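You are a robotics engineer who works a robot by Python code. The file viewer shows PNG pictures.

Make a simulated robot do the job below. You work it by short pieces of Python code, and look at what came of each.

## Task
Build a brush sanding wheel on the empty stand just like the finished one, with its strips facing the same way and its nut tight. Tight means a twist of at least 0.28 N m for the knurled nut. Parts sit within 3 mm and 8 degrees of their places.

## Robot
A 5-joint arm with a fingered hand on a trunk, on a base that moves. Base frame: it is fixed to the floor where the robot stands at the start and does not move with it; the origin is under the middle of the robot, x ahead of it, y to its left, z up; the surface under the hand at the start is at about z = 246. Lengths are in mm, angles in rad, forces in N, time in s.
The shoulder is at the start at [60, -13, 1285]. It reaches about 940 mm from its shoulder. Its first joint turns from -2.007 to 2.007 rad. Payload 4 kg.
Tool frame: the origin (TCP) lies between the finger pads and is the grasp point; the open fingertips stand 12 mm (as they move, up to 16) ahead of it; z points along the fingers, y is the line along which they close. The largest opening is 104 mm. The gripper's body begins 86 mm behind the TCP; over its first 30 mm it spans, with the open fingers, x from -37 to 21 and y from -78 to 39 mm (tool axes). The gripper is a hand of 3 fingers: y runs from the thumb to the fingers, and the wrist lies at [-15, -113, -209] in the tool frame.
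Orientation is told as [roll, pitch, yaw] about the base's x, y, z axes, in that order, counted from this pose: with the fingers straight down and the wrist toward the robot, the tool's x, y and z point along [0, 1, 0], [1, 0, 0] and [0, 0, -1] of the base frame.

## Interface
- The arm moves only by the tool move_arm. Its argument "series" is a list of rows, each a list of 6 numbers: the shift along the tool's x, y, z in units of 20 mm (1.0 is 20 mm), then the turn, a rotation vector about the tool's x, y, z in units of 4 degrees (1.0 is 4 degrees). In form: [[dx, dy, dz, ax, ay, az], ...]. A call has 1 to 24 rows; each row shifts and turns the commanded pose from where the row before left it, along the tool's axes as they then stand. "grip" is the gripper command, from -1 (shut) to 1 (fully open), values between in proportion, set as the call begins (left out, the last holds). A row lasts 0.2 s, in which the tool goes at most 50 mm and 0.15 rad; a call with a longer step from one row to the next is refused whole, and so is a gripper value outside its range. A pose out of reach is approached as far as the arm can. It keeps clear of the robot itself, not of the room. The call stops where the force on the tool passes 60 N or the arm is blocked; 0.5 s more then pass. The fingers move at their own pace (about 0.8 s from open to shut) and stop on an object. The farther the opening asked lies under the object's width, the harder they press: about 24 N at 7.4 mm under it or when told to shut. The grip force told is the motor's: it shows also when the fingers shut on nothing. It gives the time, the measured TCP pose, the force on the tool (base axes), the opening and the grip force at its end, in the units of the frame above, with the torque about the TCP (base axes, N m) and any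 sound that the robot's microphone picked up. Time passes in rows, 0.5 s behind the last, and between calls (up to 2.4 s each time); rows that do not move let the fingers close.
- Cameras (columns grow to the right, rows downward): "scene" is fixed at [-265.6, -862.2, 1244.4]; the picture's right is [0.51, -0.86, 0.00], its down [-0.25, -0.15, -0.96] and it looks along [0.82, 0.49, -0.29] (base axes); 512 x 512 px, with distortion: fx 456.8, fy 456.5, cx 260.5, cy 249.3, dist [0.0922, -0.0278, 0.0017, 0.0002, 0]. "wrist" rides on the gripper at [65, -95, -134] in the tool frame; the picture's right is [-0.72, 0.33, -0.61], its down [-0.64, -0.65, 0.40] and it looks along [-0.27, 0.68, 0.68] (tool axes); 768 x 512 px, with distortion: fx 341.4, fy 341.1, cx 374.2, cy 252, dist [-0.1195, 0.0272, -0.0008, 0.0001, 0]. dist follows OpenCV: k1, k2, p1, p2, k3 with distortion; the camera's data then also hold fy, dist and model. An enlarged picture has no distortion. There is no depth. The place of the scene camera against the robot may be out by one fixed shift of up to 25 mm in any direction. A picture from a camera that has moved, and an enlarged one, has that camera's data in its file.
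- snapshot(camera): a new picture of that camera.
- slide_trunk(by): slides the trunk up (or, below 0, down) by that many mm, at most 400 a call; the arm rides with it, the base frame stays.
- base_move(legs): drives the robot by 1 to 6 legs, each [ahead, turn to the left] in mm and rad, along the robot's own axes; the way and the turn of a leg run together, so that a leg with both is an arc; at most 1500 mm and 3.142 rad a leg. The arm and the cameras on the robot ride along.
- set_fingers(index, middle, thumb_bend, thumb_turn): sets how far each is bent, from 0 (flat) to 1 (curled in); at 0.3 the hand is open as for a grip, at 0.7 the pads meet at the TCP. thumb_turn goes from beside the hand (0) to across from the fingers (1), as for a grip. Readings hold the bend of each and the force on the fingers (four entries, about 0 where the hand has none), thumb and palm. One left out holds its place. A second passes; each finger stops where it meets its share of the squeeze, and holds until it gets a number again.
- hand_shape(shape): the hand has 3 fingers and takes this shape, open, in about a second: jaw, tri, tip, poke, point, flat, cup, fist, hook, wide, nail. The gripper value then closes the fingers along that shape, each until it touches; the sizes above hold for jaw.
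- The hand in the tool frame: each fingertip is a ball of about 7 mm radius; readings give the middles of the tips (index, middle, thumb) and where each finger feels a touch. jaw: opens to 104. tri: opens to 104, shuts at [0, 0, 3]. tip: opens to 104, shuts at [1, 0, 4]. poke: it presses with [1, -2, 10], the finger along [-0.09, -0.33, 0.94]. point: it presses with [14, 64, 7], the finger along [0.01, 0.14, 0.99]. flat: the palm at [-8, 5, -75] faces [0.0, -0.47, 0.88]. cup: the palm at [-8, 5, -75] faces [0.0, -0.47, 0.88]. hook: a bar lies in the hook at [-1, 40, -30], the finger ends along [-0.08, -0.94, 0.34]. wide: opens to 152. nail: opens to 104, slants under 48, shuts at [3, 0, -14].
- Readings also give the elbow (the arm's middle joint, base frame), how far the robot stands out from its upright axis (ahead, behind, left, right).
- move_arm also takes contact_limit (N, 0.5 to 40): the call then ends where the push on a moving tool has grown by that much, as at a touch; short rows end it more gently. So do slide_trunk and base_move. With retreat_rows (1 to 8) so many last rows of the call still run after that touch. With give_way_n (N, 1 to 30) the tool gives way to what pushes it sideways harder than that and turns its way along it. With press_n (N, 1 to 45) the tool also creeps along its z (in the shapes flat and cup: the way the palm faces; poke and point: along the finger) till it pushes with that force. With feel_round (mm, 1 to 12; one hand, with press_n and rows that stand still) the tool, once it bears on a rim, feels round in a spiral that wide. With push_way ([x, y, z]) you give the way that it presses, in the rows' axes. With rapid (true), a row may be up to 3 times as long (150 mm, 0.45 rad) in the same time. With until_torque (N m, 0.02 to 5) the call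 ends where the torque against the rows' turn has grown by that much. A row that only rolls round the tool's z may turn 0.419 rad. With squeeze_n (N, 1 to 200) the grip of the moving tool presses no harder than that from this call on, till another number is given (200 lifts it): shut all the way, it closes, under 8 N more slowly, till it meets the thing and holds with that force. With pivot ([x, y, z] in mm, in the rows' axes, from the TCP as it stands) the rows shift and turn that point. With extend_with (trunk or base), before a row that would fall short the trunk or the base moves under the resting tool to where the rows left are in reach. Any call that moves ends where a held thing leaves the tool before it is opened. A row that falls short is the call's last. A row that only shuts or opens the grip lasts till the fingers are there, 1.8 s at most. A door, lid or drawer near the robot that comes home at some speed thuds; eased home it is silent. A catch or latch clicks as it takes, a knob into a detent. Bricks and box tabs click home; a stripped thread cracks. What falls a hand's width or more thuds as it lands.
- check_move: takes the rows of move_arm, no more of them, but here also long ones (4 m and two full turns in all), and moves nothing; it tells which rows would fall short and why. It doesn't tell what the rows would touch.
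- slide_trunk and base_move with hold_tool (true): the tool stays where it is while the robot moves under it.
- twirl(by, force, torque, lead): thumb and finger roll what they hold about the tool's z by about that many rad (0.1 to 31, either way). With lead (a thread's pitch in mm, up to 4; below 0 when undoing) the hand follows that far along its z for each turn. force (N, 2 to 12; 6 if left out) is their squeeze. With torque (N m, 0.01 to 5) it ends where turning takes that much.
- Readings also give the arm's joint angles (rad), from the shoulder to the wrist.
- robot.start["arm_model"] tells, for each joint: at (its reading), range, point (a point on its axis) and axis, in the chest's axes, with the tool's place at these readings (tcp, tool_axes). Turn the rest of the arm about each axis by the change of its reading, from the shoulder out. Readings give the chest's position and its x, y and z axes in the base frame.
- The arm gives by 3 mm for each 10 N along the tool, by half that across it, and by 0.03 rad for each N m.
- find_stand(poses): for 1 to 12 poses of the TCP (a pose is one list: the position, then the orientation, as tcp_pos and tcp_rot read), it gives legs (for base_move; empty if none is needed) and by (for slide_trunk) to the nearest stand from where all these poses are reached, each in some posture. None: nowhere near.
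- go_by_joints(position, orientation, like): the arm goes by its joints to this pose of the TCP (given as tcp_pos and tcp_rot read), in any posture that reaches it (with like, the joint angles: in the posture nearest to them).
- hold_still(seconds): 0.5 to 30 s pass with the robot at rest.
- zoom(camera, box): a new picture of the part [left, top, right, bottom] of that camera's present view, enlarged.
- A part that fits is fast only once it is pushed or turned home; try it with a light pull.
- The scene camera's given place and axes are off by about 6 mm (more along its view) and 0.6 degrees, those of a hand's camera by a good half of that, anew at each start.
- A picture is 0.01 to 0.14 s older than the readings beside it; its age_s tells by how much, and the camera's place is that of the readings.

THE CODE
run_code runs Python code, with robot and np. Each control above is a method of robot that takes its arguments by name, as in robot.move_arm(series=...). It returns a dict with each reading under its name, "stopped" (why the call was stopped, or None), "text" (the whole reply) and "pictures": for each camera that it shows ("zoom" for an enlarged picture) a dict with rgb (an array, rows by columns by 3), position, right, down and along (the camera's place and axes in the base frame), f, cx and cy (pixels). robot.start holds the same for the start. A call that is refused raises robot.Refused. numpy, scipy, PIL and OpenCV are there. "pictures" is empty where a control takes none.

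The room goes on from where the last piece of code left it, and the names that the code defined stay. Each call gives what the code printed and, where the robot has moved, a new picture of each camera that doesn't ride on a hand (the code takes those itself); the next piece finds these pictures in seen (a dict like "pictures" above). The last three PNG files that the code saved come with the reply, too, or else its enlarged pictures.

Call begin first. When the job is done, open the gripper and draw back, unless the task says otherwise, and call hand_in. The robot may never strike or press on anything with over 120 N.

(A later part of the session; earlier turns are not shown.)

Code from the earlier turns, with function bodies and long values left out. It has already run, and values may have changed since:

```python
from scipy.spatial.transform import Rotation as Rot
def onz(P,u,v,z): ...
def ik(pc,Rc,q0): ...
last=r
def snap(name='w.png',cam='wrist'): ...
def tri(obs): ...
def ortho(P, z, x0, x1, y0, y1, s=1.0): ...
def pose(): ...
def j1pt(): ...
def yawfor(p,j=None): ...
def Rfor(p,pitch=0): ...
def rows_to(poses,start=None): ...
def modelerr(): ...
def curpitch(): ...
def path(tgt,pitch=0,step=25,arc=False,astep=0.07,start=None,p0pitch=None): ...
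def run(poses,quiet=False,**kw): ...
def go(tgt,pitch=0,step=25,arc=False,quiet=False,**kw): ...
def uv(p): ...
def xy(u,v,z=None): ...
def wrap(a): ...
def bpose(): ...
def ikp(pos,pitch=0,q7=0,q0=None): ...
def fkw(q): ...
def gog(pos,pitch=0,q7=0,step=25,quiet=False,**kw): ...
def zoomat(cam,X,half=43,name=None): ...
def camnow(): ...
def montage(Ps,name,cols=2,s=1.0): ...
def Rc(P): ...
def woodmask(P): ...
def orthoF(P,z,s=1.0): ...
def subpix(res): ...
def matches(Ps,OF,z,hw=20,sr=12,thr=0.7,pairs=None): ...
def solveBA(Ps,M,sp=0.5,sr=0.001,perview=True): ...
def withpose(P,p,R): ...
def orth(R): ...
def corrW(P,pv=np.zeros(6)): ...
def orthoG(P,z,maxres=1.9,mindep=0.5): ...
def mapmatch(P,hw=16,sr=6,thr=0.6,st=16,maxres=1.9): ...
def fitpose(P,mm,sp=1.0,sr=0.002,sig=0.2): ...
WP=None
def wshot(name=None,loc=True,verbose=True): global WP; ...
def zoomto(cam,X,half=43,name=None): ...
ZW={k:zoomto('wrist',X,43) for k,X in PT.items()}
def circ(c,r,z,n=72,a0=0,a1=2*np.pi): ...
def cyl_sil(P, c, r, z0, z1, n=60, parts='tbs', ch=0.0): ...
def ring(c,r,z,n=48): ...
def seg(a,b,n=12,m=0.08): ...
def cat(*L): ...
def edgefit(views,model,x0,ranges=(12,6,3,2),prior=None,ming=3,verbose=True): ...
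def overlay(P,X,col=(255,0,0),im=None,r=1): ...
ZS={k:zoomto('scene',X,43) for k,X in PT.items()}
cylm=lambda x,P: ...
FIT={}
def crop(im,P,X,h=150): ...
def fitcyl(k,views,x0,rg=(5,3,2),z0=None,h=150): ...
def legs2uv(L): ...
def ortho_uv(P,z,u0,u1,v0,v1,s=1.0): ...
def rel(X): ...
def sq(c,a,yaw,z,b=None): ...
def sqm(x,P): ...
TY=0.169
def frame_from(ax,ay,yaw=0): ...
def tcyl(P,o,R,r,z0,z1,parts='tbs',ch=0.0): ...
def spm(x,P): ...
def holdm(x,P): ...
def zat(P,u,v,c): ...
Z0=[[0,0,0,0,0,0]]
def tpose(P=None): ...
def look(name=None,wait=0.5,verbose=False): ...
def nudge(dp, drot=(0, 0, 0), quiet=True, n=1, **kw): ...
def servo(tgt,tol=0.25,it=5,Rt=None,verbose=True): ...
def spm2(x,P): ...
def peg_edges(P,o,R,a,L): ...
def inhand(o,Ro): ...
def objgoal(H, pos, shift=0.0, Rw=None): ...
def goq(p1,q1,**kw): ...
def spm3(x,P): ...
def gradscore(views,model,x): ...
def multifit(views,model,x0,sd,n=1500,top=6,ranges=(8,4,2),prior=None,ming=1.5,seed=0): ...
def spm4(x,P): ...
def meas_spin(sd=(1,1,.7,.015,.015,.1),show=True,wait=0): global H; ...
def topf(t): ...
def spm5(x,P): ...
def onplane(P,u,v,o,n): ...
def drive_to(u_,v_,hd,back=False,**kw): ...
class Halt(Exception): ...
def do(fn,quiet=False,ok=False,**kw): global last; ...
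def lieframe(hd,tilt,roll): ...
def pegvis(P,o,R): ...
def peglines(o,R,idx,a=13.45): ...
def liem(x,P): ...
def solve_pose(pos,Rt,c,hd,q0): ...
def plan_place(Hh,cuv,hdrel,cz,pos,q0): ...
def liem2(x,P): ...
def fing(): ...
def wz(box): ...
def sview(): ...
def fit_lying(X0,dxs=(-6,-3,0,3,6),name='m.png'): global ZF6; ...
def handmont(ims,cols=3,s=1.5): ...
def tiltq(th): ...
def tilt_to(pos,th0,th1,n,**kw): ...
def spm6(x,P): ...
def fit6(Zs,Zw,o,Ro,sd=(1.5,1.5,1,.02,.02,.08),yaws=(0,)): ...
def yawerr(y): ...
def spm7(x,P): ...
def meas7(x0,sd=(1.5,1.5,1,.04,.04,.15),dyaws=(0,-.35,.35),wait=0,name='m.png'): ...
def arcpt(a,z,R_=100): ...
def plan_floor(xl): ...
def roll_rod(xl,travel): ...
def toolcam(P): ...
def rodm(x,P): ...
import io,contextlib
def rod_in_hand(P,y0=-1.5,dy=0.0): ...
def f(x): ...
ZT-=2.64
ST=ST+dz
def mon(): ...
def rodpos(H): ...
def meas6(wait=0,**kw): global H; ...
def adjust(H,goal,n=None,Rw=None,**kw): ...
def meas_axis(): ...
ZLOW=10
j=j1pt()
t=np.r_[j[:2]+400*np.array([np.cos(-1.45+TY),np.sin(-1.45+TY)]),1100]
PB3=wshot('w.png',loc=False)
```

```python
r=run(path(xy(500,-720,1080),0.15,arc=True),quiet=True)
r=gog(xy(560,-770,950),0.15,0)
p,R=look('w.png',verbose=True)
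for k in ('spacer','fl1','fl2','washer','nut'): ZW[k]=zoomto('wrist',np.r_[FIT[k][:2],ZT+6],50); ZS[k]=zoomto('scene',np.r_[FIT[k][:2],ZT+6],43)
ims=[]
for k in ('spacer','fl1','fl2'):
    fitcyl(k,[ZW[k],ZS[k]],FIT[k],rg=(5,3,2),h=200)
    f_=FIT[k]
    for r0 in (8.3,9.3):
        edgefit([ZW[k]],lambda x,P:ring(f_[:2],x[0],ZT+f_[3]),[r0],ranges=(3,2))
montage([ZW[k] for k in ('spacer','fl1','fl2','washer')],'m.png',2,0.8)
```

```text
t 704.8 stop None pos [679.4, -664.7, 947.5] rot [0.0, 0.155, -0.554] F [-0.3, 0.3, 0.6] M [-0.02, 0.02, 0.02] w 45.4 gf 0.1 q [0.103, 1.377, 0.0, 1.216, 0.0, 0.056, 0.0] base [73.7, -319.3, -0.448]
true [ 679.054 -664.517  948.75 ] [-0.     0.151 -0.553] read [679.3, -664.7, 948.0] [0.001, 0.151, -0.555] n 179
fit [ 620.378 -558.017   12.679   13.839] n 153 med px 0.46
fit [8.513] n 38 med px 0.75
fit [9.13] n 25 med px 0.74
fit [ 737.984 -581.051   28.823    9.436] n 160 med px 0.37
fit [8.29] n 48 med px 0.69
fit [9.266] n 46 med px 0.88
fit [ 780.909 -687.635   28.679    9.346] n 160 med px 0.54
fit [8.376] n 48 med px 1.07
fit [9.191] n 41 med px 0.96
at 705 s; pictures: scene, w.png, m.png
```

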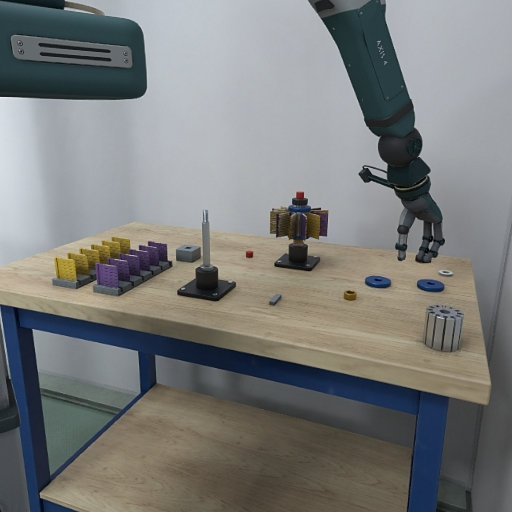

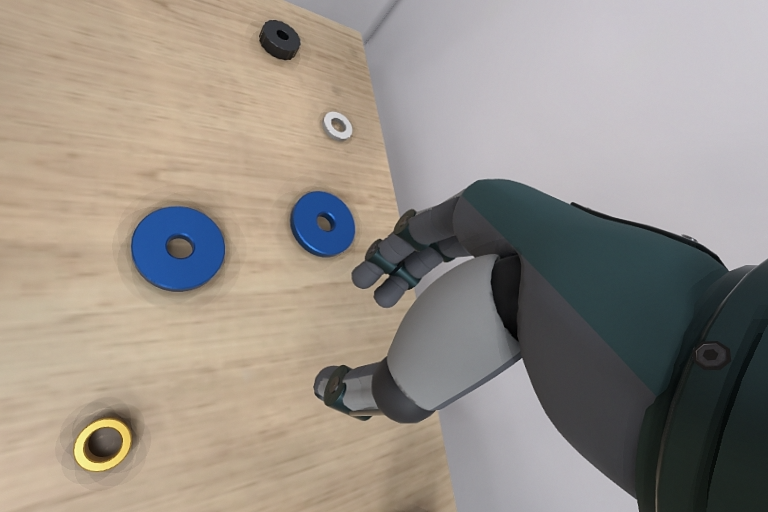

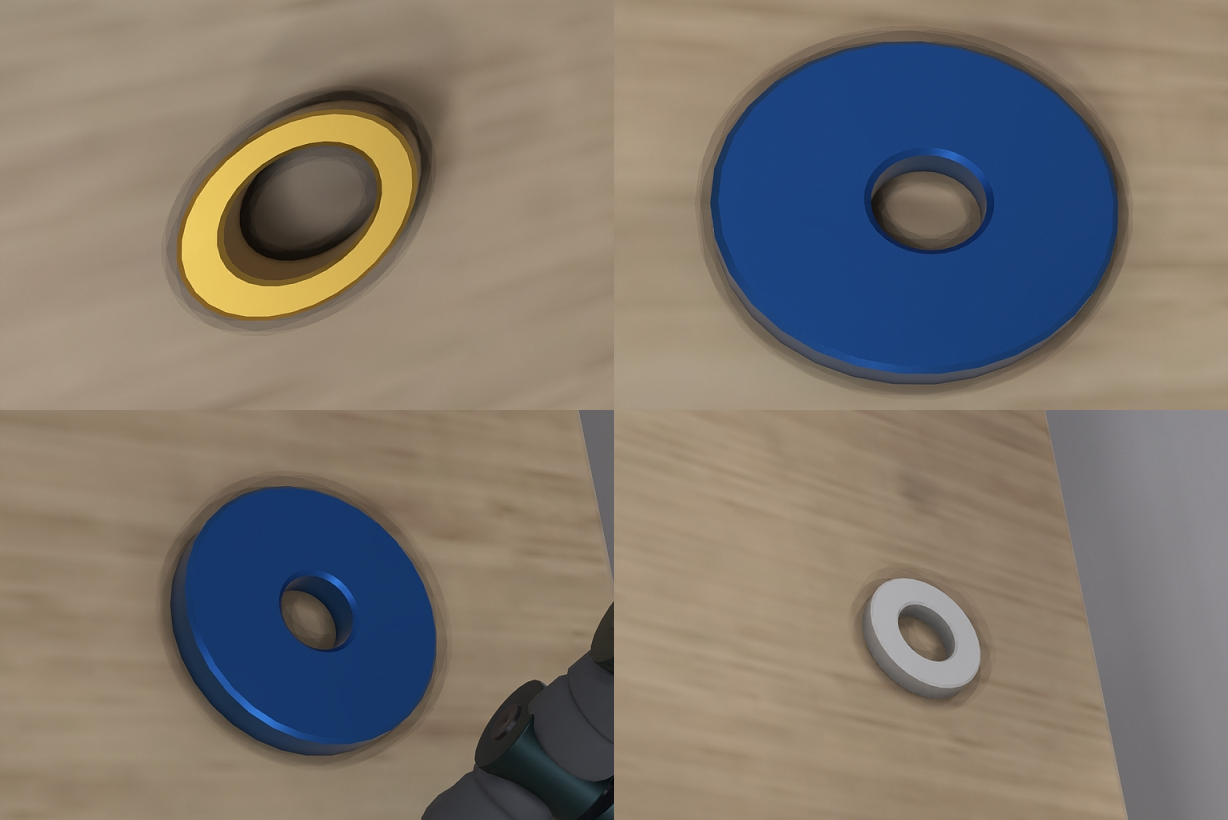

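```python
def gval(w): return float(np.clip(w/52.0-1,-1,1))
def pick(c,r_,zg,squeeze,openw,shape='tri',lift=30,zabove=45,touch=False):
    if last['shape']!=shape: do('hand_shape',quiet=True,shape=shape)
    yw=yawfor(c); off=((r_+6)-np.sqrt((r_+6)**2-81))/2 if shape=='tri' else 0
    g=np.array(c[:2])-off*np.array([np.cos(yw),np.sin(yw)])
    go(np.r_[g,max(zg+zabove,pose()[0][2]) if np.linalg.norm(pose()[0][:2]-g)>40 else zg+zabove],quiet=True,grip=gval(openw),squeeze_n=200)
    go(np.r_[g,zg+12],quiet=True,step=15)
    servo(np.r_[g,zg+12],tol=0.6,it=3,verbose=False)
    p,R=tpose(); e=np.r_[g,zg]-p
    r=nudge(e*[0,0,1]+([0,0,-4] if touch else 0),n=8 if touch else 5,contact_limit=3,ok=True)
    p,R=look(wait=0); print('at',p-np.r_[g,zg],r['stopped'])
    if touch: nudge([0,0,0.5])
    do('move_arm',quiet=True,series=Z0*7,grip=-1,squeeze_n=squeeze); fing()
    p,R=look(wait=0); Hh=(R.T@(np.r_[c[:2],ZT]-p),R.T)
    nudge([0,0,lift],n=int(np.ceil(lift/6))); do('hold_still',quiet=True,seconds=0.5); fing()
    return Hh
H=pick(FIT['spacer'],12.8,ZT+13.3,7,42)
p,R=look('w.png',wait=0)
Zs=zoomto('scene',p,43,'z1.png'); Zw=zoomto('wrist',p-[0,0,5],50,'z2.png')
```

```text
at [-0.256  1.07  -0.554] None
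    17.2 [[9.7, 13.1, 4.2], [-7.1, 15.1, 3.6], [-0.2, -20.1, 2.1]] [4.2, 3.4, 0.0, 0.0, 7.2, 0.0] [[6.1, 8.3, 5.0], [-5.3, 10.5, 3.8], [0.1, -14.8, 2.9]] [0.01, -0.1, 0.14]
    16.9 [[9.7, 13.1, 4.2], [-7.1, 15.1, 3.6], [-0.2, -20.1, 2.1]] [4.5, 2.9, 0.1, 0.1, 7.0, 0.0] [[7.1, 8.9, 4.1], [-6.0, 10.2, 4.5], [-0.9, -15.5, 3.5]] [0.0, -0.2, -0.35]
at 715 s; pictures: scene, w.png, z1.png, z2.png
```

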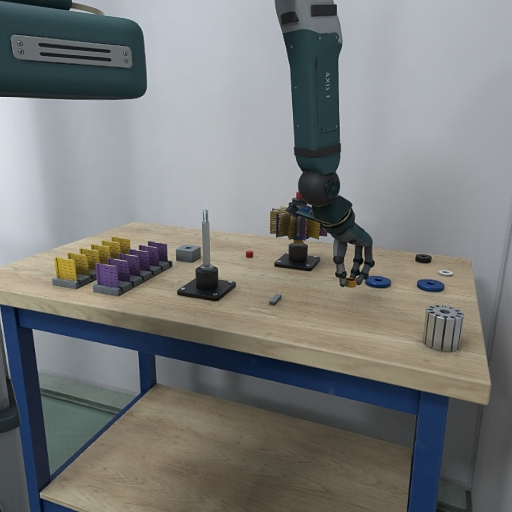

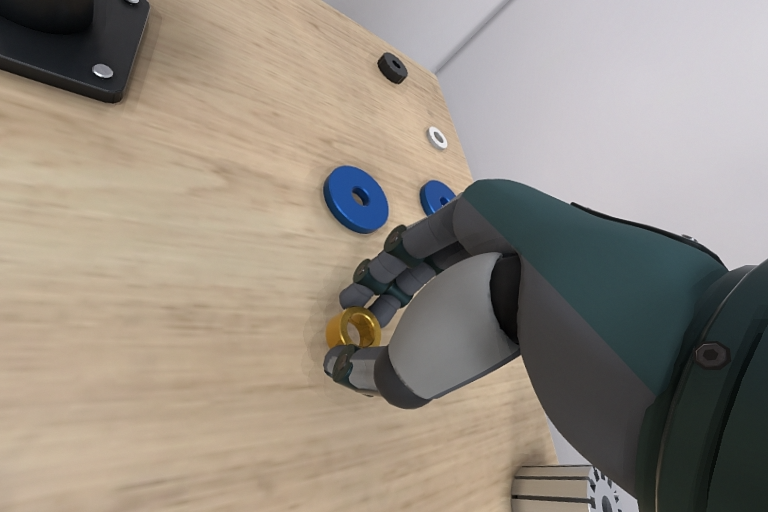

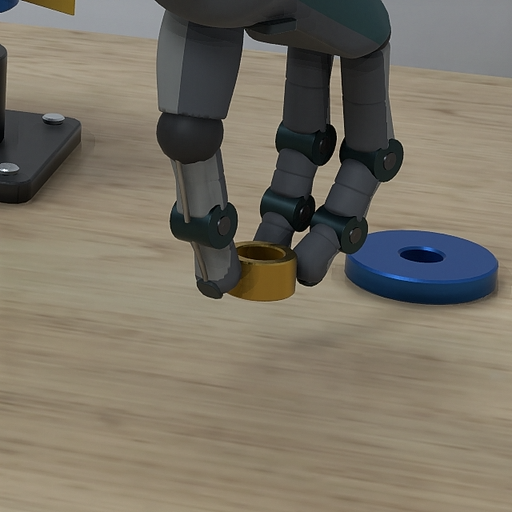

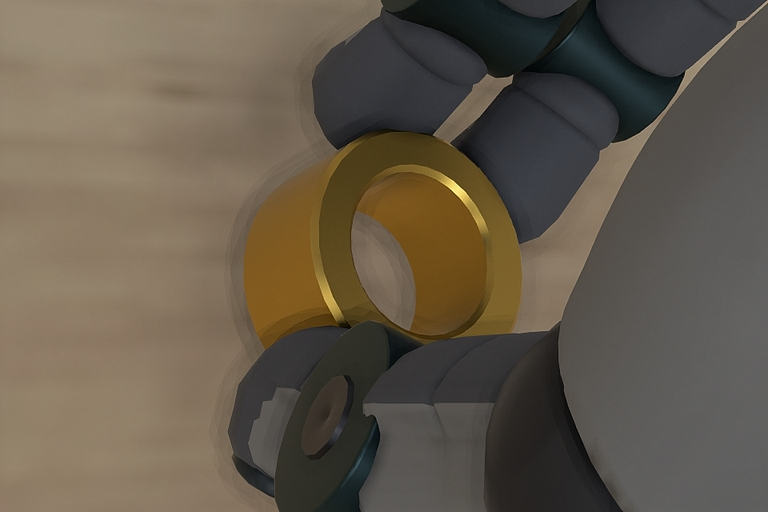

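```python
def ringmodel(ro,h,ri,ch=0.5):
    def m(x,P):
        o=x[:3];R=frame_from(x[3],x[4]); L=[tcyl(P,o,R,ro,0,h,'tbs',ch=ch)]
        if ri:
            X,t=ring([0,0],ri,h,36); L.append((X@R.T+o,t@R.T))
        return cat(*L)
    return m
def meas_ring(m,h,half_w=60,sd=(1.2,1.2,.7,.03,.03),wait=0.5,name='m.png',quiet=False):
    global H
    p,R=look(wait=wait); o=p+R@H[0]; Ro=R@H[1]
    Zs=zoomto('scene',o+[0,0,h/2],43); Zw=zoomto('wrist',o+[0,0,h/2],half_w)
    with contextlib.redirect_stdout(io.StringIO()): x=multifit([Zs,Zw],m,[*o,Ro[0,2],Ro[1,2]],sd,n=700,top=5)
    H=inhand(x[:3],frame_from(x[3],x[4]))
    print('H',H[0],'off axis',x[:2]-ST[:2],'z-ZT',round(x[2]-ZT,2),'tilt',x[3:5],'score',round(gradscore([Zs,Zw],m,x),1),WP.get('fit',[0])[0])
    if name: montage([overlay(Z,m(x,Z)[0]) for Z in (Zw,Zs)],name)
    return x
mS=ringmodel(12.9,14,8.6)
x=meas_ring(mS,14,wait=0,name='m0.png')
TOP=ST[2]+132
go(np.r_[pose()[0][:2],TOP+45],quiet=True,step=20)
p1,R1,yw,q1,e=objgoal(H,np.r_[ST[:2],TOP+25]); print(q1,e)
run(path(np.r_[p1[:2],TOP+45],0,arc=True,step=20),quiet=True)
p1,R1,yw,q1,e=objgoal(H,np.r_[ST[:2],TOP+6]); goq(p1,q1,step=10)
x=meas_ring(mS,14)
```

```text
H [-1.192 -1.167 12.749] off axis [ 124.383 -283.848] z-ZT 30.12 tilt [0.019 0.016] score 12.2 262
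[-0.597  0.813  0.     2.484  0.    -0.812  0.035] 2.579533658480928e-13
t 722.6 stop None pos [492.9, -272.3, 1052.2] rot [0.023, -0.013, 0.116] F [0.2, 0.4, -0.8] M [0.02, -0.03, 0.0] w 16.6 gf 6.4 q [-0.597, 0.883, 0.0, 2.456, 0.0, -0.859, 0.037] base [73.7, -319.3, -0.448]
H [-1.032 -0.964 12.751] off axis [-0.193  0.681] z-ZT 188.44 tilt [-0.01  -0.008] score 10.8 565
at 723 s; pictures: scene, m0.png, m.png
```

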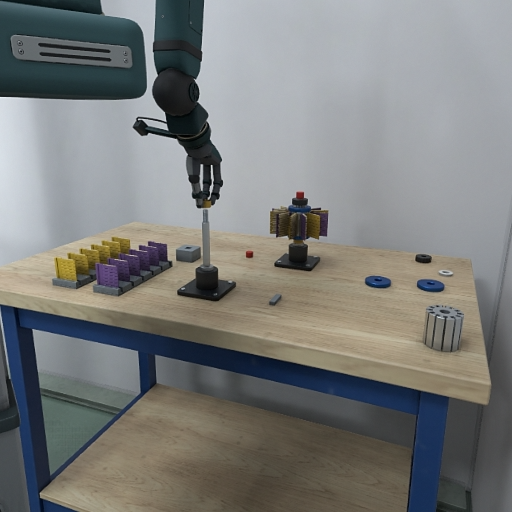

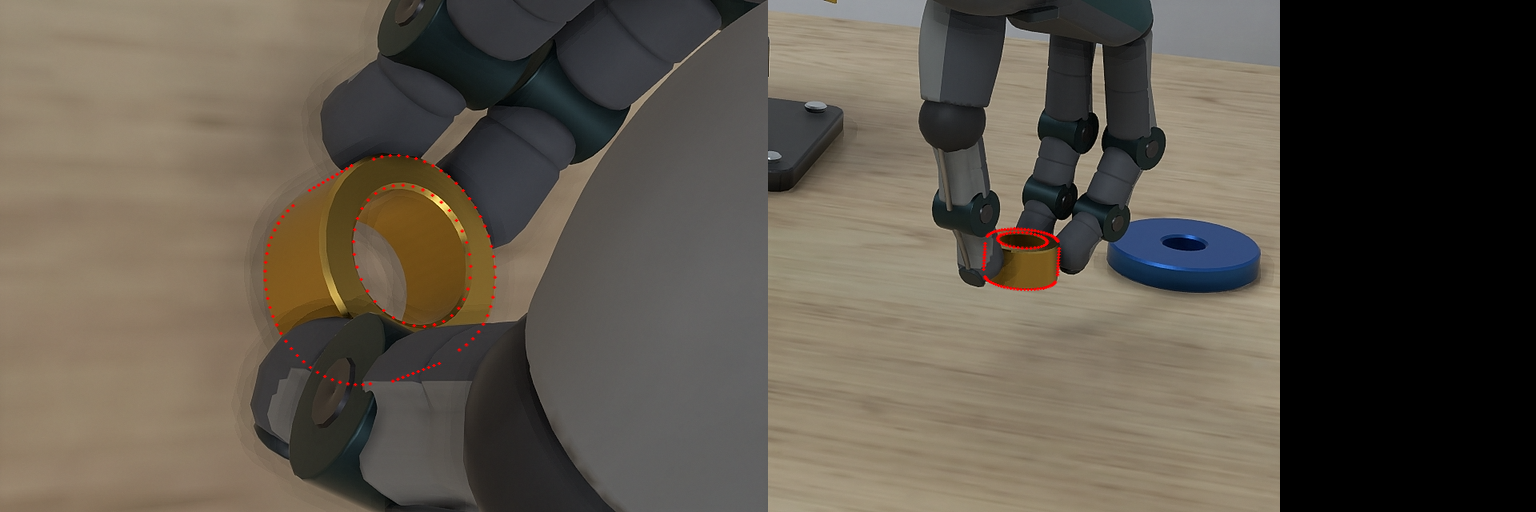

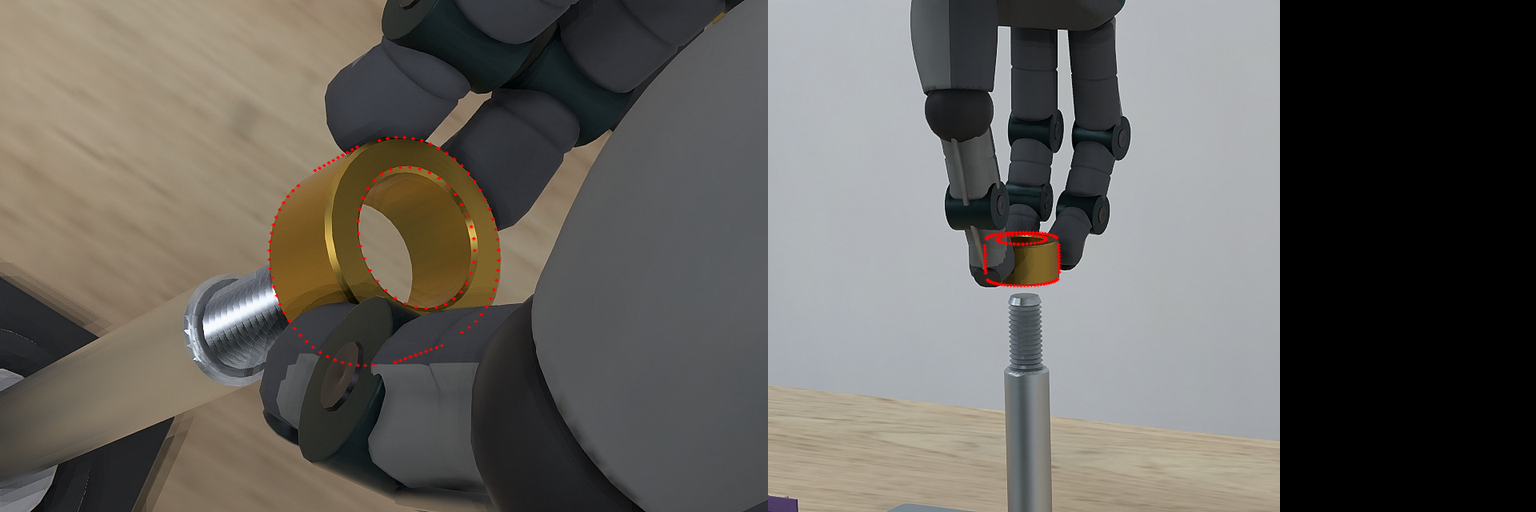

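```python
def obj_now(wait=0.5):
    p,R=look(wait=wait); return p+R@H[0]
def center(z,tol=0.35,it=4,xy0=None):
    xy0=ST[:2] if xy0 is None else xy0
    for i in range(it+1):
        o=obj_now(); e=np.r_[xy0,z]-o
        if (np.abs(e[:2]).max()<tol and abs(e[2])<0.8) or i==it: break
        adjust(H,o+e*[0.85,0.85,1] if i else o+e,contact_limit=3,ok=True)
    print('centered',-e,'it',i); return o
center(ST[2]+108)
r=nudge([0,0,-10],n=10,quiet=False,contact_limit=2.5,ok=True); fing()
o=obj_now(); print(o-ST)
if not r['stopped']:
    dzz=(TOP-64)-tpose()[0][2]
    r=nudge([-(o-ST)[0]*0.5,-(o-ST)[1]*0.5,dzz],n=15,quiet=False,contact_limit=3,ok=True); fing()
    o=obj_now(); print(o-ST)
zoomto('scene',ST+[0,0,85],43,'z1.png');
```

```text
centered [ 0.105 -0.05   0.014] it 3
t 730.5 stop None pos [494.1, -272.5, 1011.6] rot [0.014, -0.004, 0.128] F [-0.5, -0.4, -0.2] M [0.0, 0.02, 0.02] w 15.6 gf 6.5 q [-0.597, 1.023, 0.0, 2.375, 0.0, -0.906, 0.024] base [73.7, -319.3, -0.448]
    15.6 [[9.4, 13.8, 5.0], [-8.6, 15.7, 4.0], [-0.1, -19.5, 3.4]] [3.9, 3.0, 0.0, 0.1, 7.3, 0.0] [[6.7, 10.3, 5.8], [-6.8, 10.7, 4.5], [0.3, -12.7, 3.2]] None
[-0.475  0.325 97.996]
t 734.4 stop None pos [494.1, -271.9, 968.2] rot [0.014, -0.004, 0.128] F [-0.9, 0.2, 0.4] M [0.02, 0.04, 0.0] w 15.2 gf 6.7 q [-0.595, 1.168, 0.0, 2.279, 0.0, -0.955, 0.023] base [73.7, -319.3, -0.448]
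    15.2 [[9.0, 14.3, 4.4], [-7.3, 14.9, 3.8], [0.6, -19.5, 3.0]] [5.4, 3.7, 0.0, 0.0, 7.7, 0.0] [[6.7, 10.1, 5.0], [-5.8, 11.0, 4.0], [1.9, -14.0, 2.5]] None
[ 0.053 -0.128 54.988]
at 735 s; pictures: scene, z1.png
```

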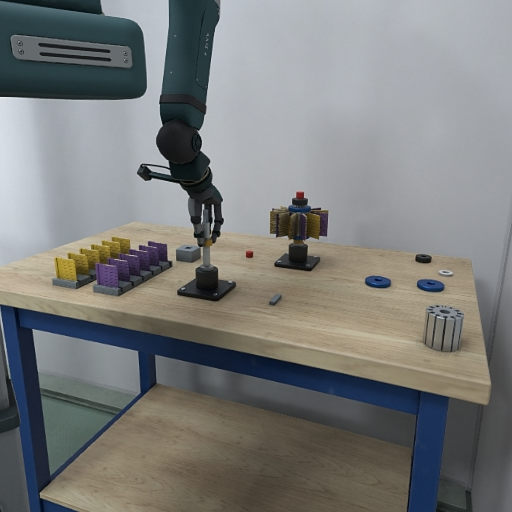

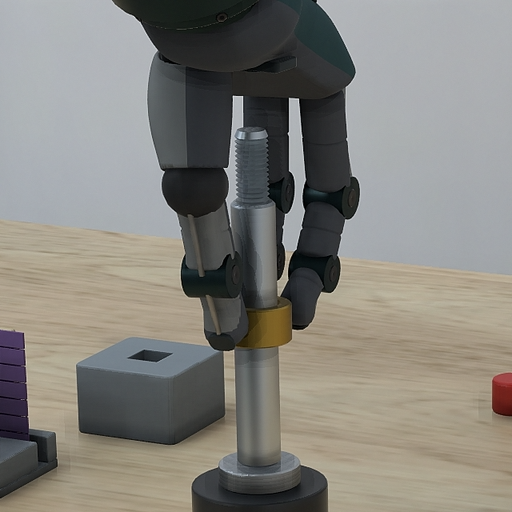

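```python
r=nudge([0,0,-8],n=4,contact_limit=2.5,ok=True)
do('move_arm',series=Z0*4,grip=gval(40),squeeze_n=200)
go(np.r_[pose()[0][:2],TOP+40],quiet=True,step=20,contact_limit=5)
zoomto('scene',ST+[0,0,60],43,'z0.png')
run(path(np.r_[FIT['fl2'][:2]-[30,-20],TOP+40],0,arc=True),quiet=True,grip=gval(75))
go(np.r_[FIT['fl2'][:2],ZT+70],quiet=True)
H=pick(FIT['fl2'],28.9,ZT+13.0,10,74,touch=True)
mF=ringmodel(29,10,9.2,ch=0.7)
x=meas_ring(mF,10,half_w=90,wait=0)
```

```text
t 737.8 stop None pos [494.1, -271.5, 959.4] rot [0.014, -0.004, 0.128] F [0.0, -0.5, 0.3] M [-0.01, 0.02, 0.01] w 37.9 gf 0.0 q [-0.597, 1.194, 0.0, 2.258, 0.0, -0.962, 0.024] base [73.7, -319.3, -0.448]
EXTRA move_arm {'out of reach, approached as far as the arm can': 'row 1 (row 1: the arm is stretched; short by 5.0 mm and 0.017 rad)'}
EXTRA move_arm {'out of reach, approached as far as the arm can': 'row 1 (row 1: the arm is stretched; short by 7.0 mm and 0.0 rad)'}
EXTRA move_arm {'out of reach, approached as far as the arm can': 'row 1 (row 1: the arm is stretched; short by 7.0 mm and 0.0 rad)'}
EXTRA move_arm {'out of reach, approached as far as the arm can': 'row 1 (row 1: the arm is stretched; short by 5.0 mm and 0.0 rad)'}
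EXTRA move_arm {'out of reach, approached as far as the arm can': 'row 2 (row 2: the arm is stretched; short by 6.0 mm and 0.0 rad)'}
at [-3.524  2.835 28.76 ] None
    0.0 [[8.3, 1.3, 3.0], [-7.7, 2.0, 4.0], [0.0, -5.5, 1.9]] [0.1, 0.0, 0.1, 0.1, 0.1, 0.0] None [-0.04, 0.07, -0.12]
    0.0 [[8.3, 1.3, 3.0], [-7.7, 2.0, 4.0], [0.0, -5.5, 1.9]] [0.0, 0.1, 0.0, 0.0, 0.0, 0.0] None [0.28, 0.09, -0.06]
H [ 0.381  1.914 41.152] off axis [ 286.24  -411.504] z-ZT 30.55 tilt [-0.059 -0.066] score 4.0 116
at 762 s; pictures: scene, z0.png, m.png
```

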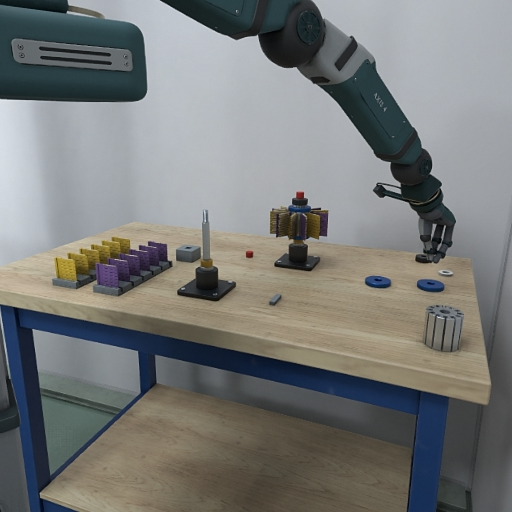

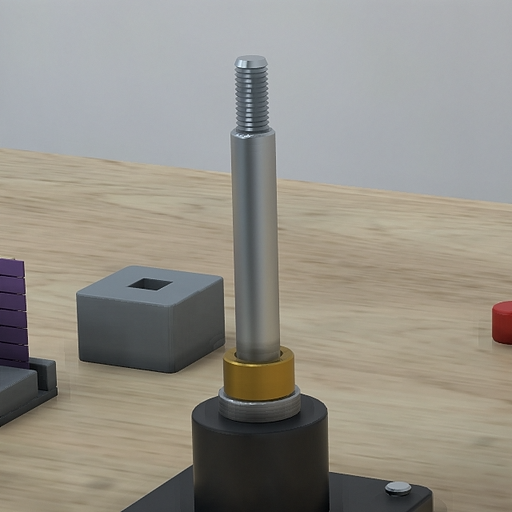

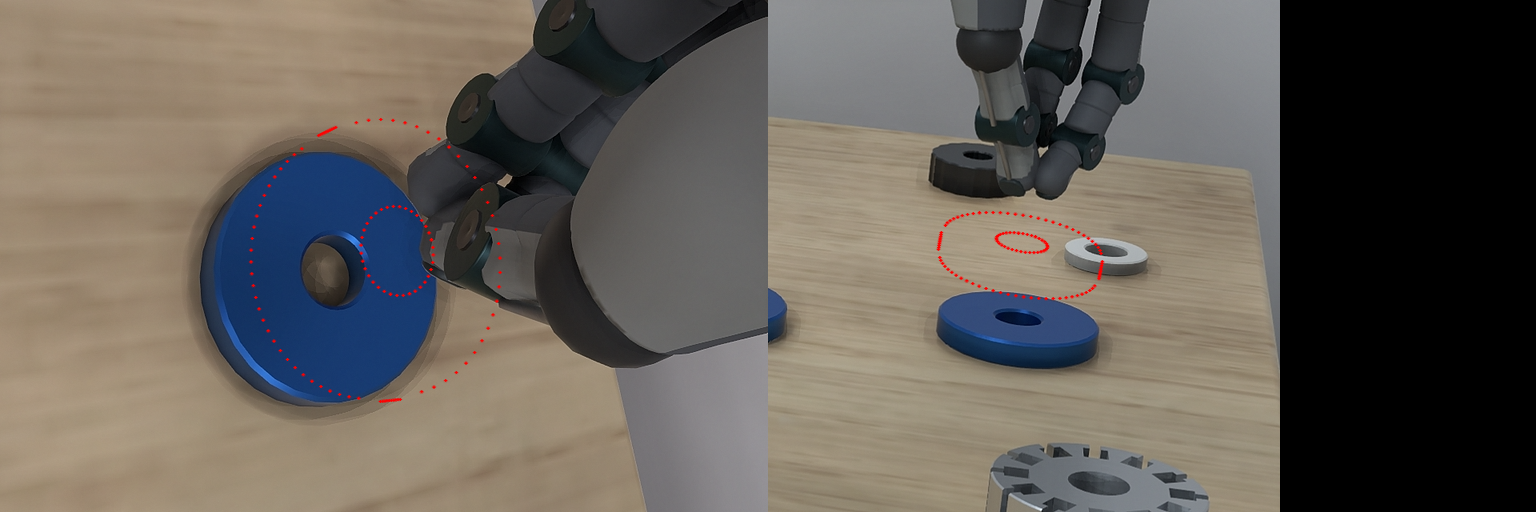

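```python
_do2=do
def do(fn,quiet=False,ok=False,**kw):
    r=_do2(fn,quiet=quiet,ok=ok,**kw)
    if any(k.startswith('out of reach') for k in r): raise Halt('out of reach')
    return r
def trunk_to(z):
    d=z-last['chest position'][2]
    while abs(d)>3:
        do('slide_trunk',quiet=True,by=float(np.clip(d,-390,390))); d=z-last['chest position'][2]
        if abs(d)<10: break
go(np.r_[FIT['fl2'][:2]-[20,-12],ZT+200],quiet=True,grip=gval(75),squeeze_n=200)
trunk_to(1290)
H=pick(FIT['fl2'],28.9,ZT+13.0,10,74,touch=True)
x=meas_ring(mF,10,half_w=90,wait=0)
```

```text
EXTRA move_arm {'stopped in row 8': "the force on the tool changed by as much as was asked; the commanded pose now lies on the row's line, as far along as the tool got"}
at [-0.487 -0.989 -1.464] stopped in row 8: the force on the tool changed by as much as was asked; the commanded pose now lies on the row's line, as far along as the tool got
    50.8 [[9.1, 32.5, 4.2], [-8.4, 32.0, 4.2], [-0.2, -34.3, 3.8]] [5.7, 4.5, 0.1, 0.1, 9.6, 0.0] [[8.8, 27.9, 3.5], [-6.9, 28.0, 5.1], [0.3, -29.3, 2.5]] [0.19, -0.1, 0.73]
    50.4 [[9.1, 32.5, 4.2], [-8.4, 32.0, 4.2], [-0.2, -34.3, 3.8]] [5.5, 4.1, 0.0, 0.0, 9.8, 0.0] [[9.3, 28.0, 4.0], [-5.7, 27.4, 3.6], [0.7, -29.2, 2.9]] [-0.02, 0.38, -0.52]
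H [ 1.545 -0.009 11.844] off axis [ 287.647 -412.879] z-ZT 29.18 tilt [ 0.006 -0.002] score 12.1 87
at 776 s; pictures: scene, m.png
```

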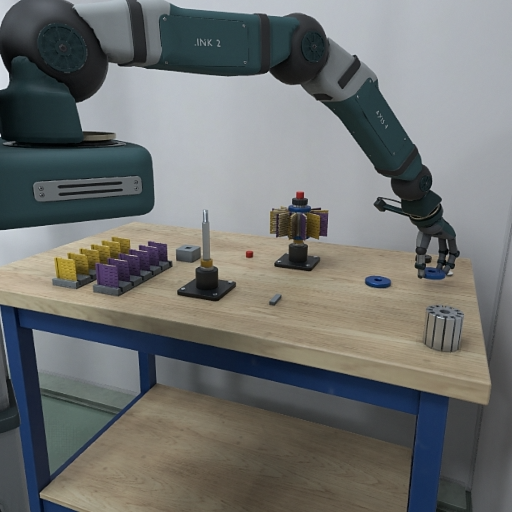

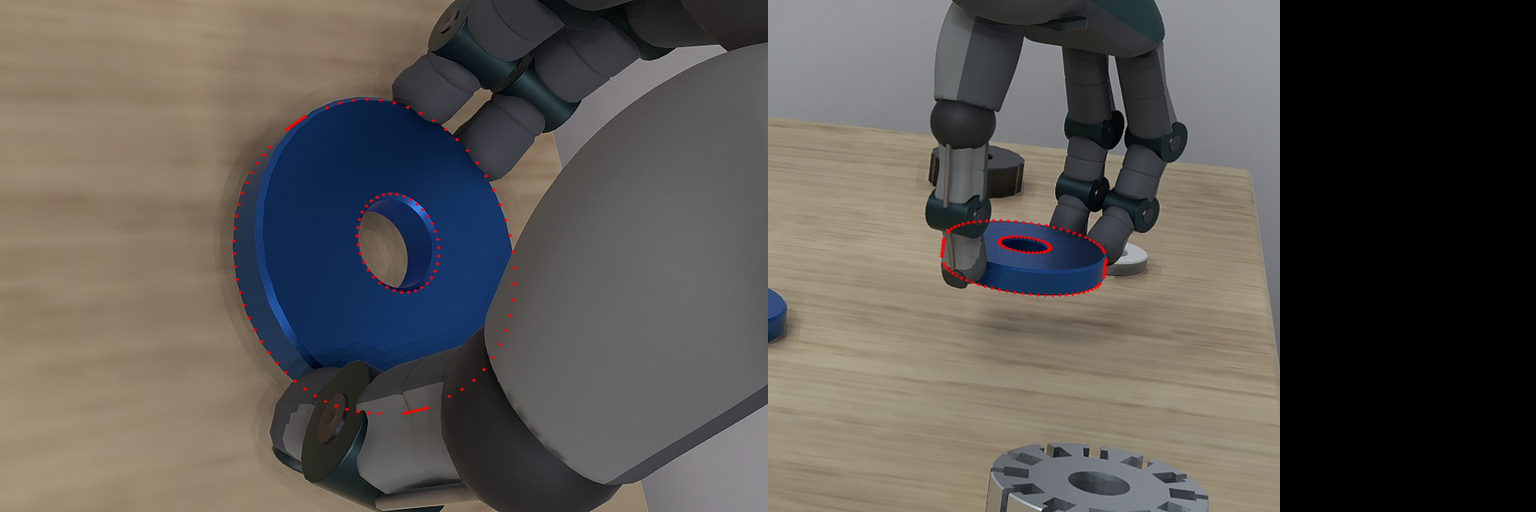

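```python
def to_spindle(zbottom,zcarry=None):
    zc=TOP+45 if zcarry is None else zcarry
    p=pose()[0]
    trunk_to(1427)
    p=pose()[0]; p1,R1,yw,q1,e=objgoal(H,np.r_[ST[:2],zbottom+15]); assert e<1
    if p[2]<zc-3: go(np.r_[p[:2],zc],quiet=True,step=20)
    run(path(np.r_[p1[:2],zc],0,arc=True,step=20),quiet=True)
    p1,R1,yw,q1,e=objgoal(H,np.r_[ST[:2],zbottom]); goq(p1,q1,step=10,quiet=True); fing()
go(np.r_[pose()[0][:2]-[30,-20],ZT+90],quiet=True,step=15)
to_spindle(TOP+6)
x=meas_ring(mF,10,half_w=90,name='m0.png')
assert np.abs(x[:2]-ST[:2]).max()<3 and np.abs(x[3:5]).max()<0.06
center(ST[2]+108)
r=nudge([0,0,-10],n=10,quiet=False,contact_limit=2.5,ok=True); fing()
o=obj_now(); print(o-ST)
if not r['stopped']:
    dzz=(TOP-72)-tpose()[0][2]
    r=nudge([-(o-ST)[0]*0.5,-(o-ST)[1]*0.5,dzz],n=18,quiet=False,contact_limit=3,ok=True); fing()
    o=obj_now(); print(o-ST)
zoomto('scene',ST+[0,0,85],43,'z1.png');
```

```text
50.0 [[8.8, 31.6, 3.7], [-8.4, 32.0, 4.2], [0.2, -35.1, 2.7]] [5.5, 4.2, 0.0, 0.1, 9.5, 0.0] [[8.5, 27.5, 3.2], [-5.3, 27.0, 3.8], [1.0, -29.0, 2.6]] None
H [ 1.786 -0.156 11.917] off axis [0.603 1.136] z-ZT 187.46 tilt [0.001 0.01 ] score 12.7 521
centered [-0.291 -0.121 -0.196] it 2
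t 792.3 stop None pos [492.6, -276.1, 1010.6] rot [0.008, -0.005, 0.13] F [0.8, -0.9, -0.5] M [0.02, -0.03, -0.04] w 50.1 gf 10.3 q [-0.59, 1.016, 0.0, 2.382, 0.0, -0.908, 0.014] base [73.7, -319.3, -0.448]
    50.1 [[8.8, 31.6, 3.7], [-8.4, 32.0, 4.2], [0.6, -35.3, 2.3]] [5.7, 4.5, 0.0, 0.0, 9.8, 0.1] [[7.9, 28.9, 3.6], [-6.0, 26.9, 3.7], [0.7, -29.2, 3.1]] None
[-0.374 -0.004 97.882]
t 796.8 stop None pos [492.0, -275.1, 959.5] rot [0.008, -0.005, 0.13] F [-0.4, 0.2, -0.7] M [0.01, 0.0, 0.01] w 49.7 gf 10.3 q [-0.59, 1.185, 0.0, 2.271, 0.0, -0.965, 0.014] base [73.7, -319.3, -0.448]
    49.7 [[8.8, 31.6, 3.7], [-8.4, 32.0, 4.2], [0.1, -34.7, 2.4]] [5.5, 4.3, 0.0, 0.1, 9.5, 0.0] [[7.7, 27.6, 3.8], [-7.2, 26.7, 3.9], [1.0, -29.2, 2.8]] None
[-0.285 -0.102 47.336]
at 797 s; pictures: scene, m0.png, z1.png
```

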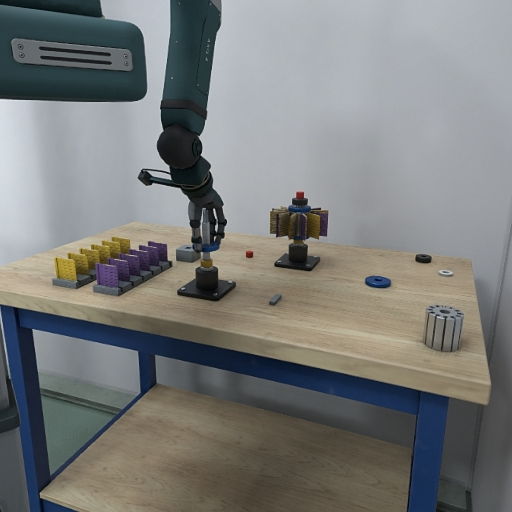

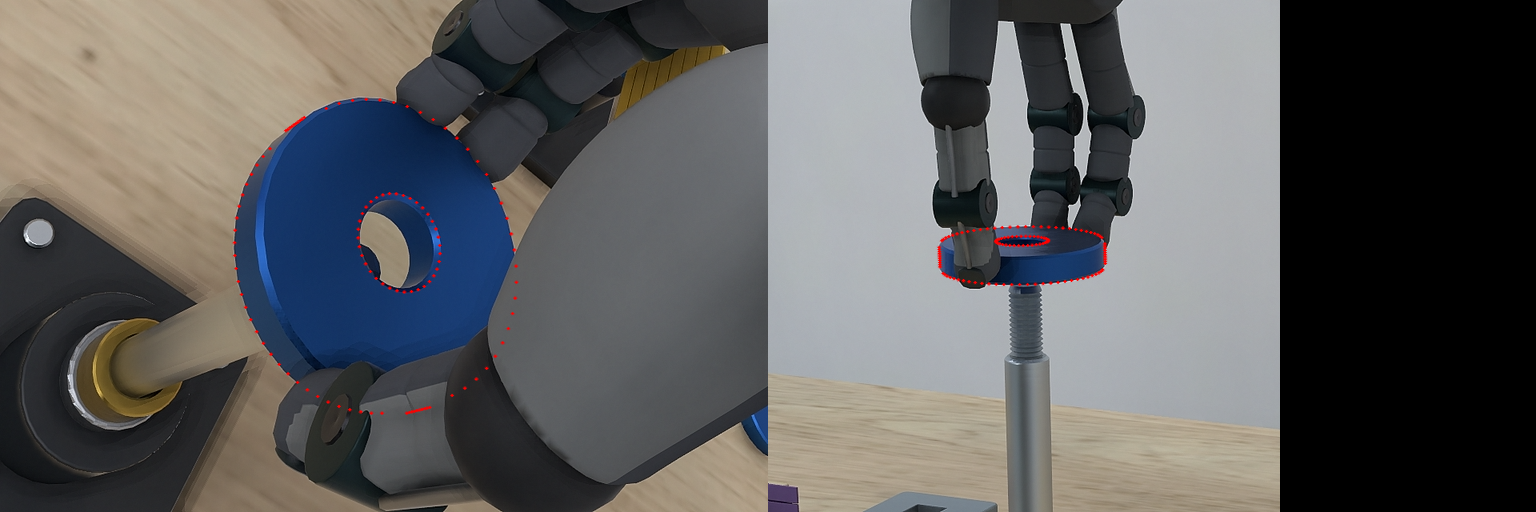

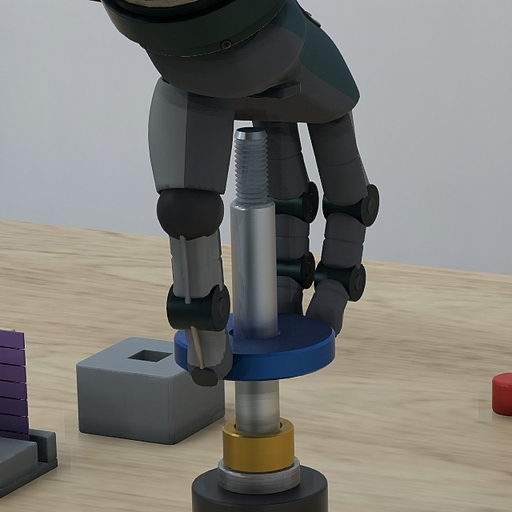

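```python
do('move_arm',series=Z0*4,grip=gval(74),squeeze_n=200)
go(np.r_[pose()[0][:2],TOP+40],quiet=True,step=20,contact_limit=5)
zoomto('scene',ST+[0,0,60],43,'z0.png')
hb=FIT['hub'][:2]; yw=yawfor(hb); ur=np.array([np.cos(yw),np.sin(yw)]); ul=np.array([-ur[1],ur[0]])
t=np.r_[hb+30*ur-35*ul,TOP+40]
run(path(t,0,arc=True),quiet=True,grip=1)
r=gog(np.r_[t[:2],ZT+100],0.2,0)
p,R=look('w.png'); ZW['hub']=zoomto('wrist',np.r_[hb,ZT+60],62,'z1.png'); ZS['hub']=zoomto('scene',np.r_[hb,ZT+35],43)
```

```text
t 798.9 stop None pos [491.9, -275.1, 959.9] rot [0.008, -0.005, 0.13] F [0.1, 0.0, 0.9] M [0.0, -0.04, -0.01] w 75.9 gf 0.0 q [-0.59, 1.185, 0.0, 2.271, 0.0, -0.965, 0.014] base [73.7, -319.3, -0.448]
t 812.1 stop None pos [506.7, -803.5, 950.8] rot [0.001, 0.195, -0.917] F [-0.8, 0.2, -0.4] M [0.02, 0.01, -0.02] w 97.4 gf 0.1 q [0.463, 1.297, 0.0, 1.393, 0.0, 0.002, 0.005] base [73.7, -319.3, -0.448]
zoom pose differs [ 0.  -0.1  0. ]
at 815 s; pictures: scene, z0.png, w.png, z1.png
```

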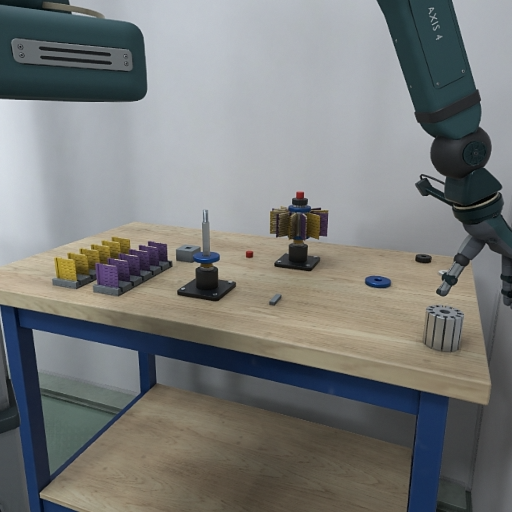

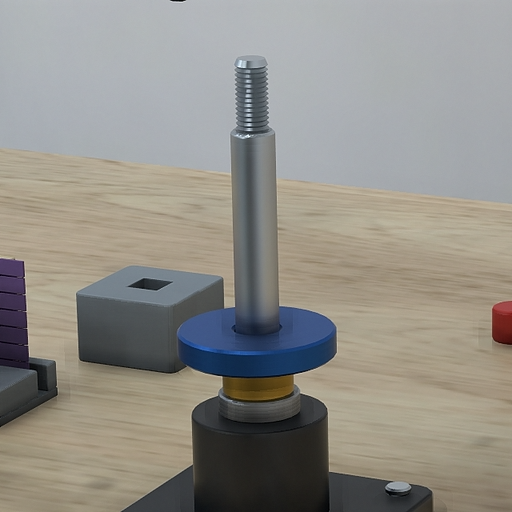

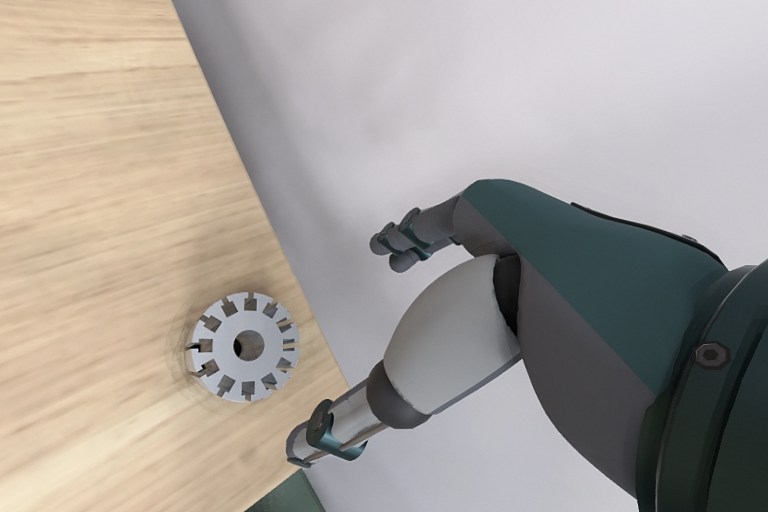

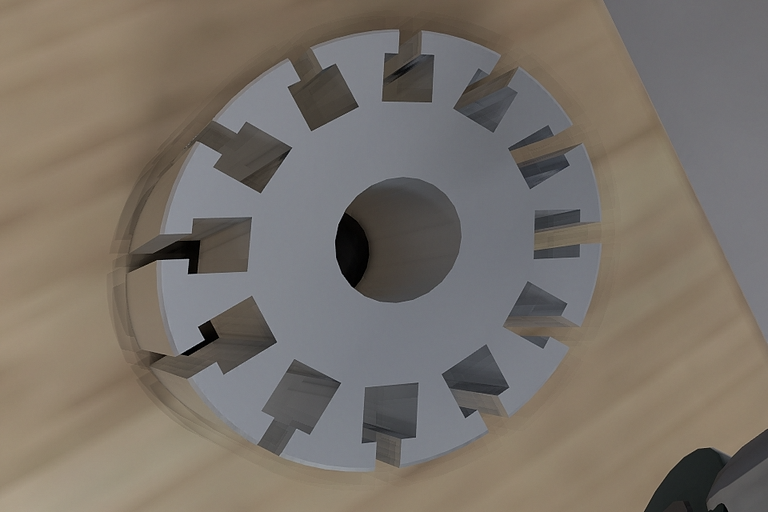

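```python
def hubedges(c,z,ang,r_in,r_out,w,wn,Rh,Rm=None,slots=range(12),n=6,bore=8.3):
    L=[]
    for k in slots:
        a=ang+k*np.pi/6; e=np.array([np.cos(a),np.sin(a),0]);t=np.array([-e[1],e[0],0]); P_=lambda r_,s:r_*e+s*t
        L+=[seg(P_(r_in,-w/2),P_(r_in,w/2),n,0.15),seg(P_(r_in,-w/2),P_(r_out,-w/2),n,0.15),seg(P_(r_in,w/2),P_(r_out,w/2),n,0.15),seg(P_(r_out,wn/2),P_(Rh-.7,wn/2),2,0.25),seg(P_(r_out,-wn/2),P_(Rh-.7,-wn/2),2,0.25),seg(P_(r_out,wn/2),P_(r_out,w/2),2,0.3),seg(P_(r_out,-wn/2),P_(r_out,-w/2),2,0.3)]
    if bore: L.append(ring([0,0],bore,0,36))
    X,t=cat(*L)
    if Rm is not None: X=X@Rm.T;t=t@Rm.T
    return X+np.r_[c[:2],z],t
c0=onz(ZW['hub'],398,240,ZT+60); s0=onz(ZW['hub'],408,78,ZT+60); a0=np.arctan2(*(s0-c0)[1::-1]); print(c0,np.linalg.norm(s0-c0),a0)
hm=lambda x,P:hubedges(x[:2],x[2],x[3],x[4],x[5],x[6],x[7],29,bore=x[8])
xh=edgefit([ZW['hub'],ZS['hub']],hm,[c0[0],c0[1],ZT+60,a0,18.7,25.5,7,3,8.3],ranges=(5,3,2),ming=2)
print(xh[2]-ZT)
edgefit([ZW['hub']],lambda x,P:cyl_sil(P,xh[:2],x[0],ZT,xh[2],parts='t'),[29],ranges=(5,3,2))
montage([overlay(Z,hm(xh,Z)[0]) for Z in (ZW['hub'],ZS['hub'])],'m.png')
```

```text
[ 513.784 -758.46   910.082] 22.182788718076957 -0.31533381972212315
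fit [ 513.9   -758.653  910.181   -0.307   18.676   25.488    6.805    3.093    8.268] n 695 med px 0.01
60.098920062785396
fit [28.988] n 26 med px 0.27
at 815 s; pictures: m.png
```

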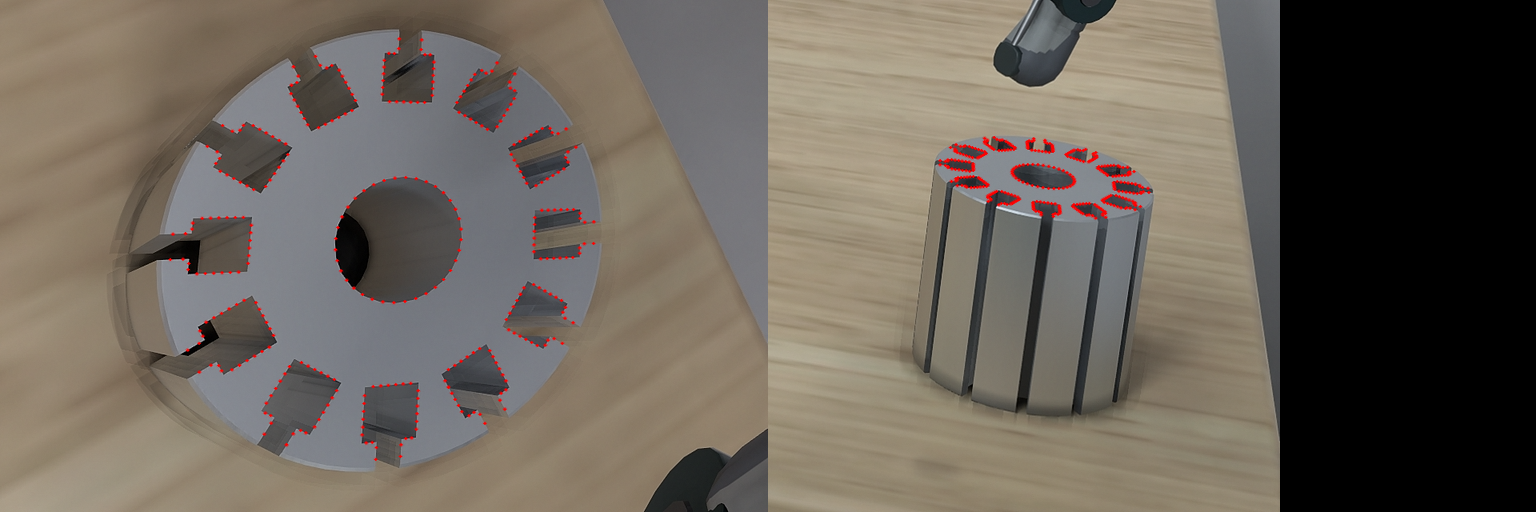

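```python
FIT['hub']=np.array([xh[0],xh[1],29,60]); SLOT=xh[4:8].copy()
r=gog(np.r_[hb,ZT+100],0,0,quiet=True,grip=gval(80))
H=pick(FIT['hub'],29,ZT+50,14,78,zabove=40,lift=20)
p,R=look(wait=0)
def hubm(x,P):
    R=frame_from(x[3],x[4]); o=x[:3]; top=o+R[:,2]*60
    if P['rgb'].shape[1]>600: return cat(hubedges(top,top[2],x[5],*SLOT,29,Rm=R,n=4),tcyl(P,o,R,29,0,60,'bs'))
    return cat(tcyl(P,o,R,29,0,60,'bs'),tcyl(P,o,R,29,0,40,'bs'))
def meas_hub_inhand(wait=0.5,name='m.png'):
    global H
    p,R=look(wait=wait); o=p+R@H[0]; Ro=R@H[1]
    Zs=zoomto('scene',o+[0,0,30],43); Zw=zoomto('wrist',o+[0,0,45],110)
    with contextlib.redirect_stdout(io.StringIO()): x=multifit([Zs,Zw],hubm,[*o,Ro[0,2],Ro[1,2],np.arctan2(Ro[1,0],Ro[0,0])],(1,1,.6,.015,.015,.04),n=700,top=5)
    H=inhand(x[:3],frame_from(*x[3:6]))
    print('H',H[0],'off axis',x[:2]-ST[:2],'z-ZT',round(x[2]-ZT,2),'tilt',x[3:5],'ang',x[5],'score',round(gradscore([Zs,Zw],hubm,x),1),WP.get('fit',[0])[0])
    montage([overlay(Z,hubm(x,Z)[0]) for Z in (Zw,Zs)],name); return x
H=(H[0],H[1]@Rot.from_euler('z',xh[3]).as_matrix())
x=meas_hub_inhand(wait=0)
```

```text
at [-0.152  0.512  0.62 ] None
    50.5 [[9.2, 31.2, 3.9], [-8.9, 30.6, 3.7], [0.1, -34.9, 2.7]] [7.3, 6.6, 0.0, 0.1, 13.6, 0.0] [[9.1, 26.7, 3.9], [-6.9, 27.1, 4.3], [0.0, -30.0, 2.0]] [0.16, -0.21, 0.23]
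    50.2 [[9.2, 31.2, 3.9], [-8.9, 30.6, 3.7], [0.1, -34.9, 2.7]] [7.2, 6.4, 0.0, 0.0, 13.8, 0.0] [[8.3, 27.4, 4.4], [-7.4, 27.0, 4.4], [0.4, -30.0, 3.2]] [0.01, 0.1, -2.63]
H [ 0.482 -0.625 50.014] off axis [  20.924 -483.42 ] z-ZT 20.55 tilt [-0.008 -0.007] ang -0.30929950208847146 score 11.7 116
at 829 s; pictures: scene, m.png
```

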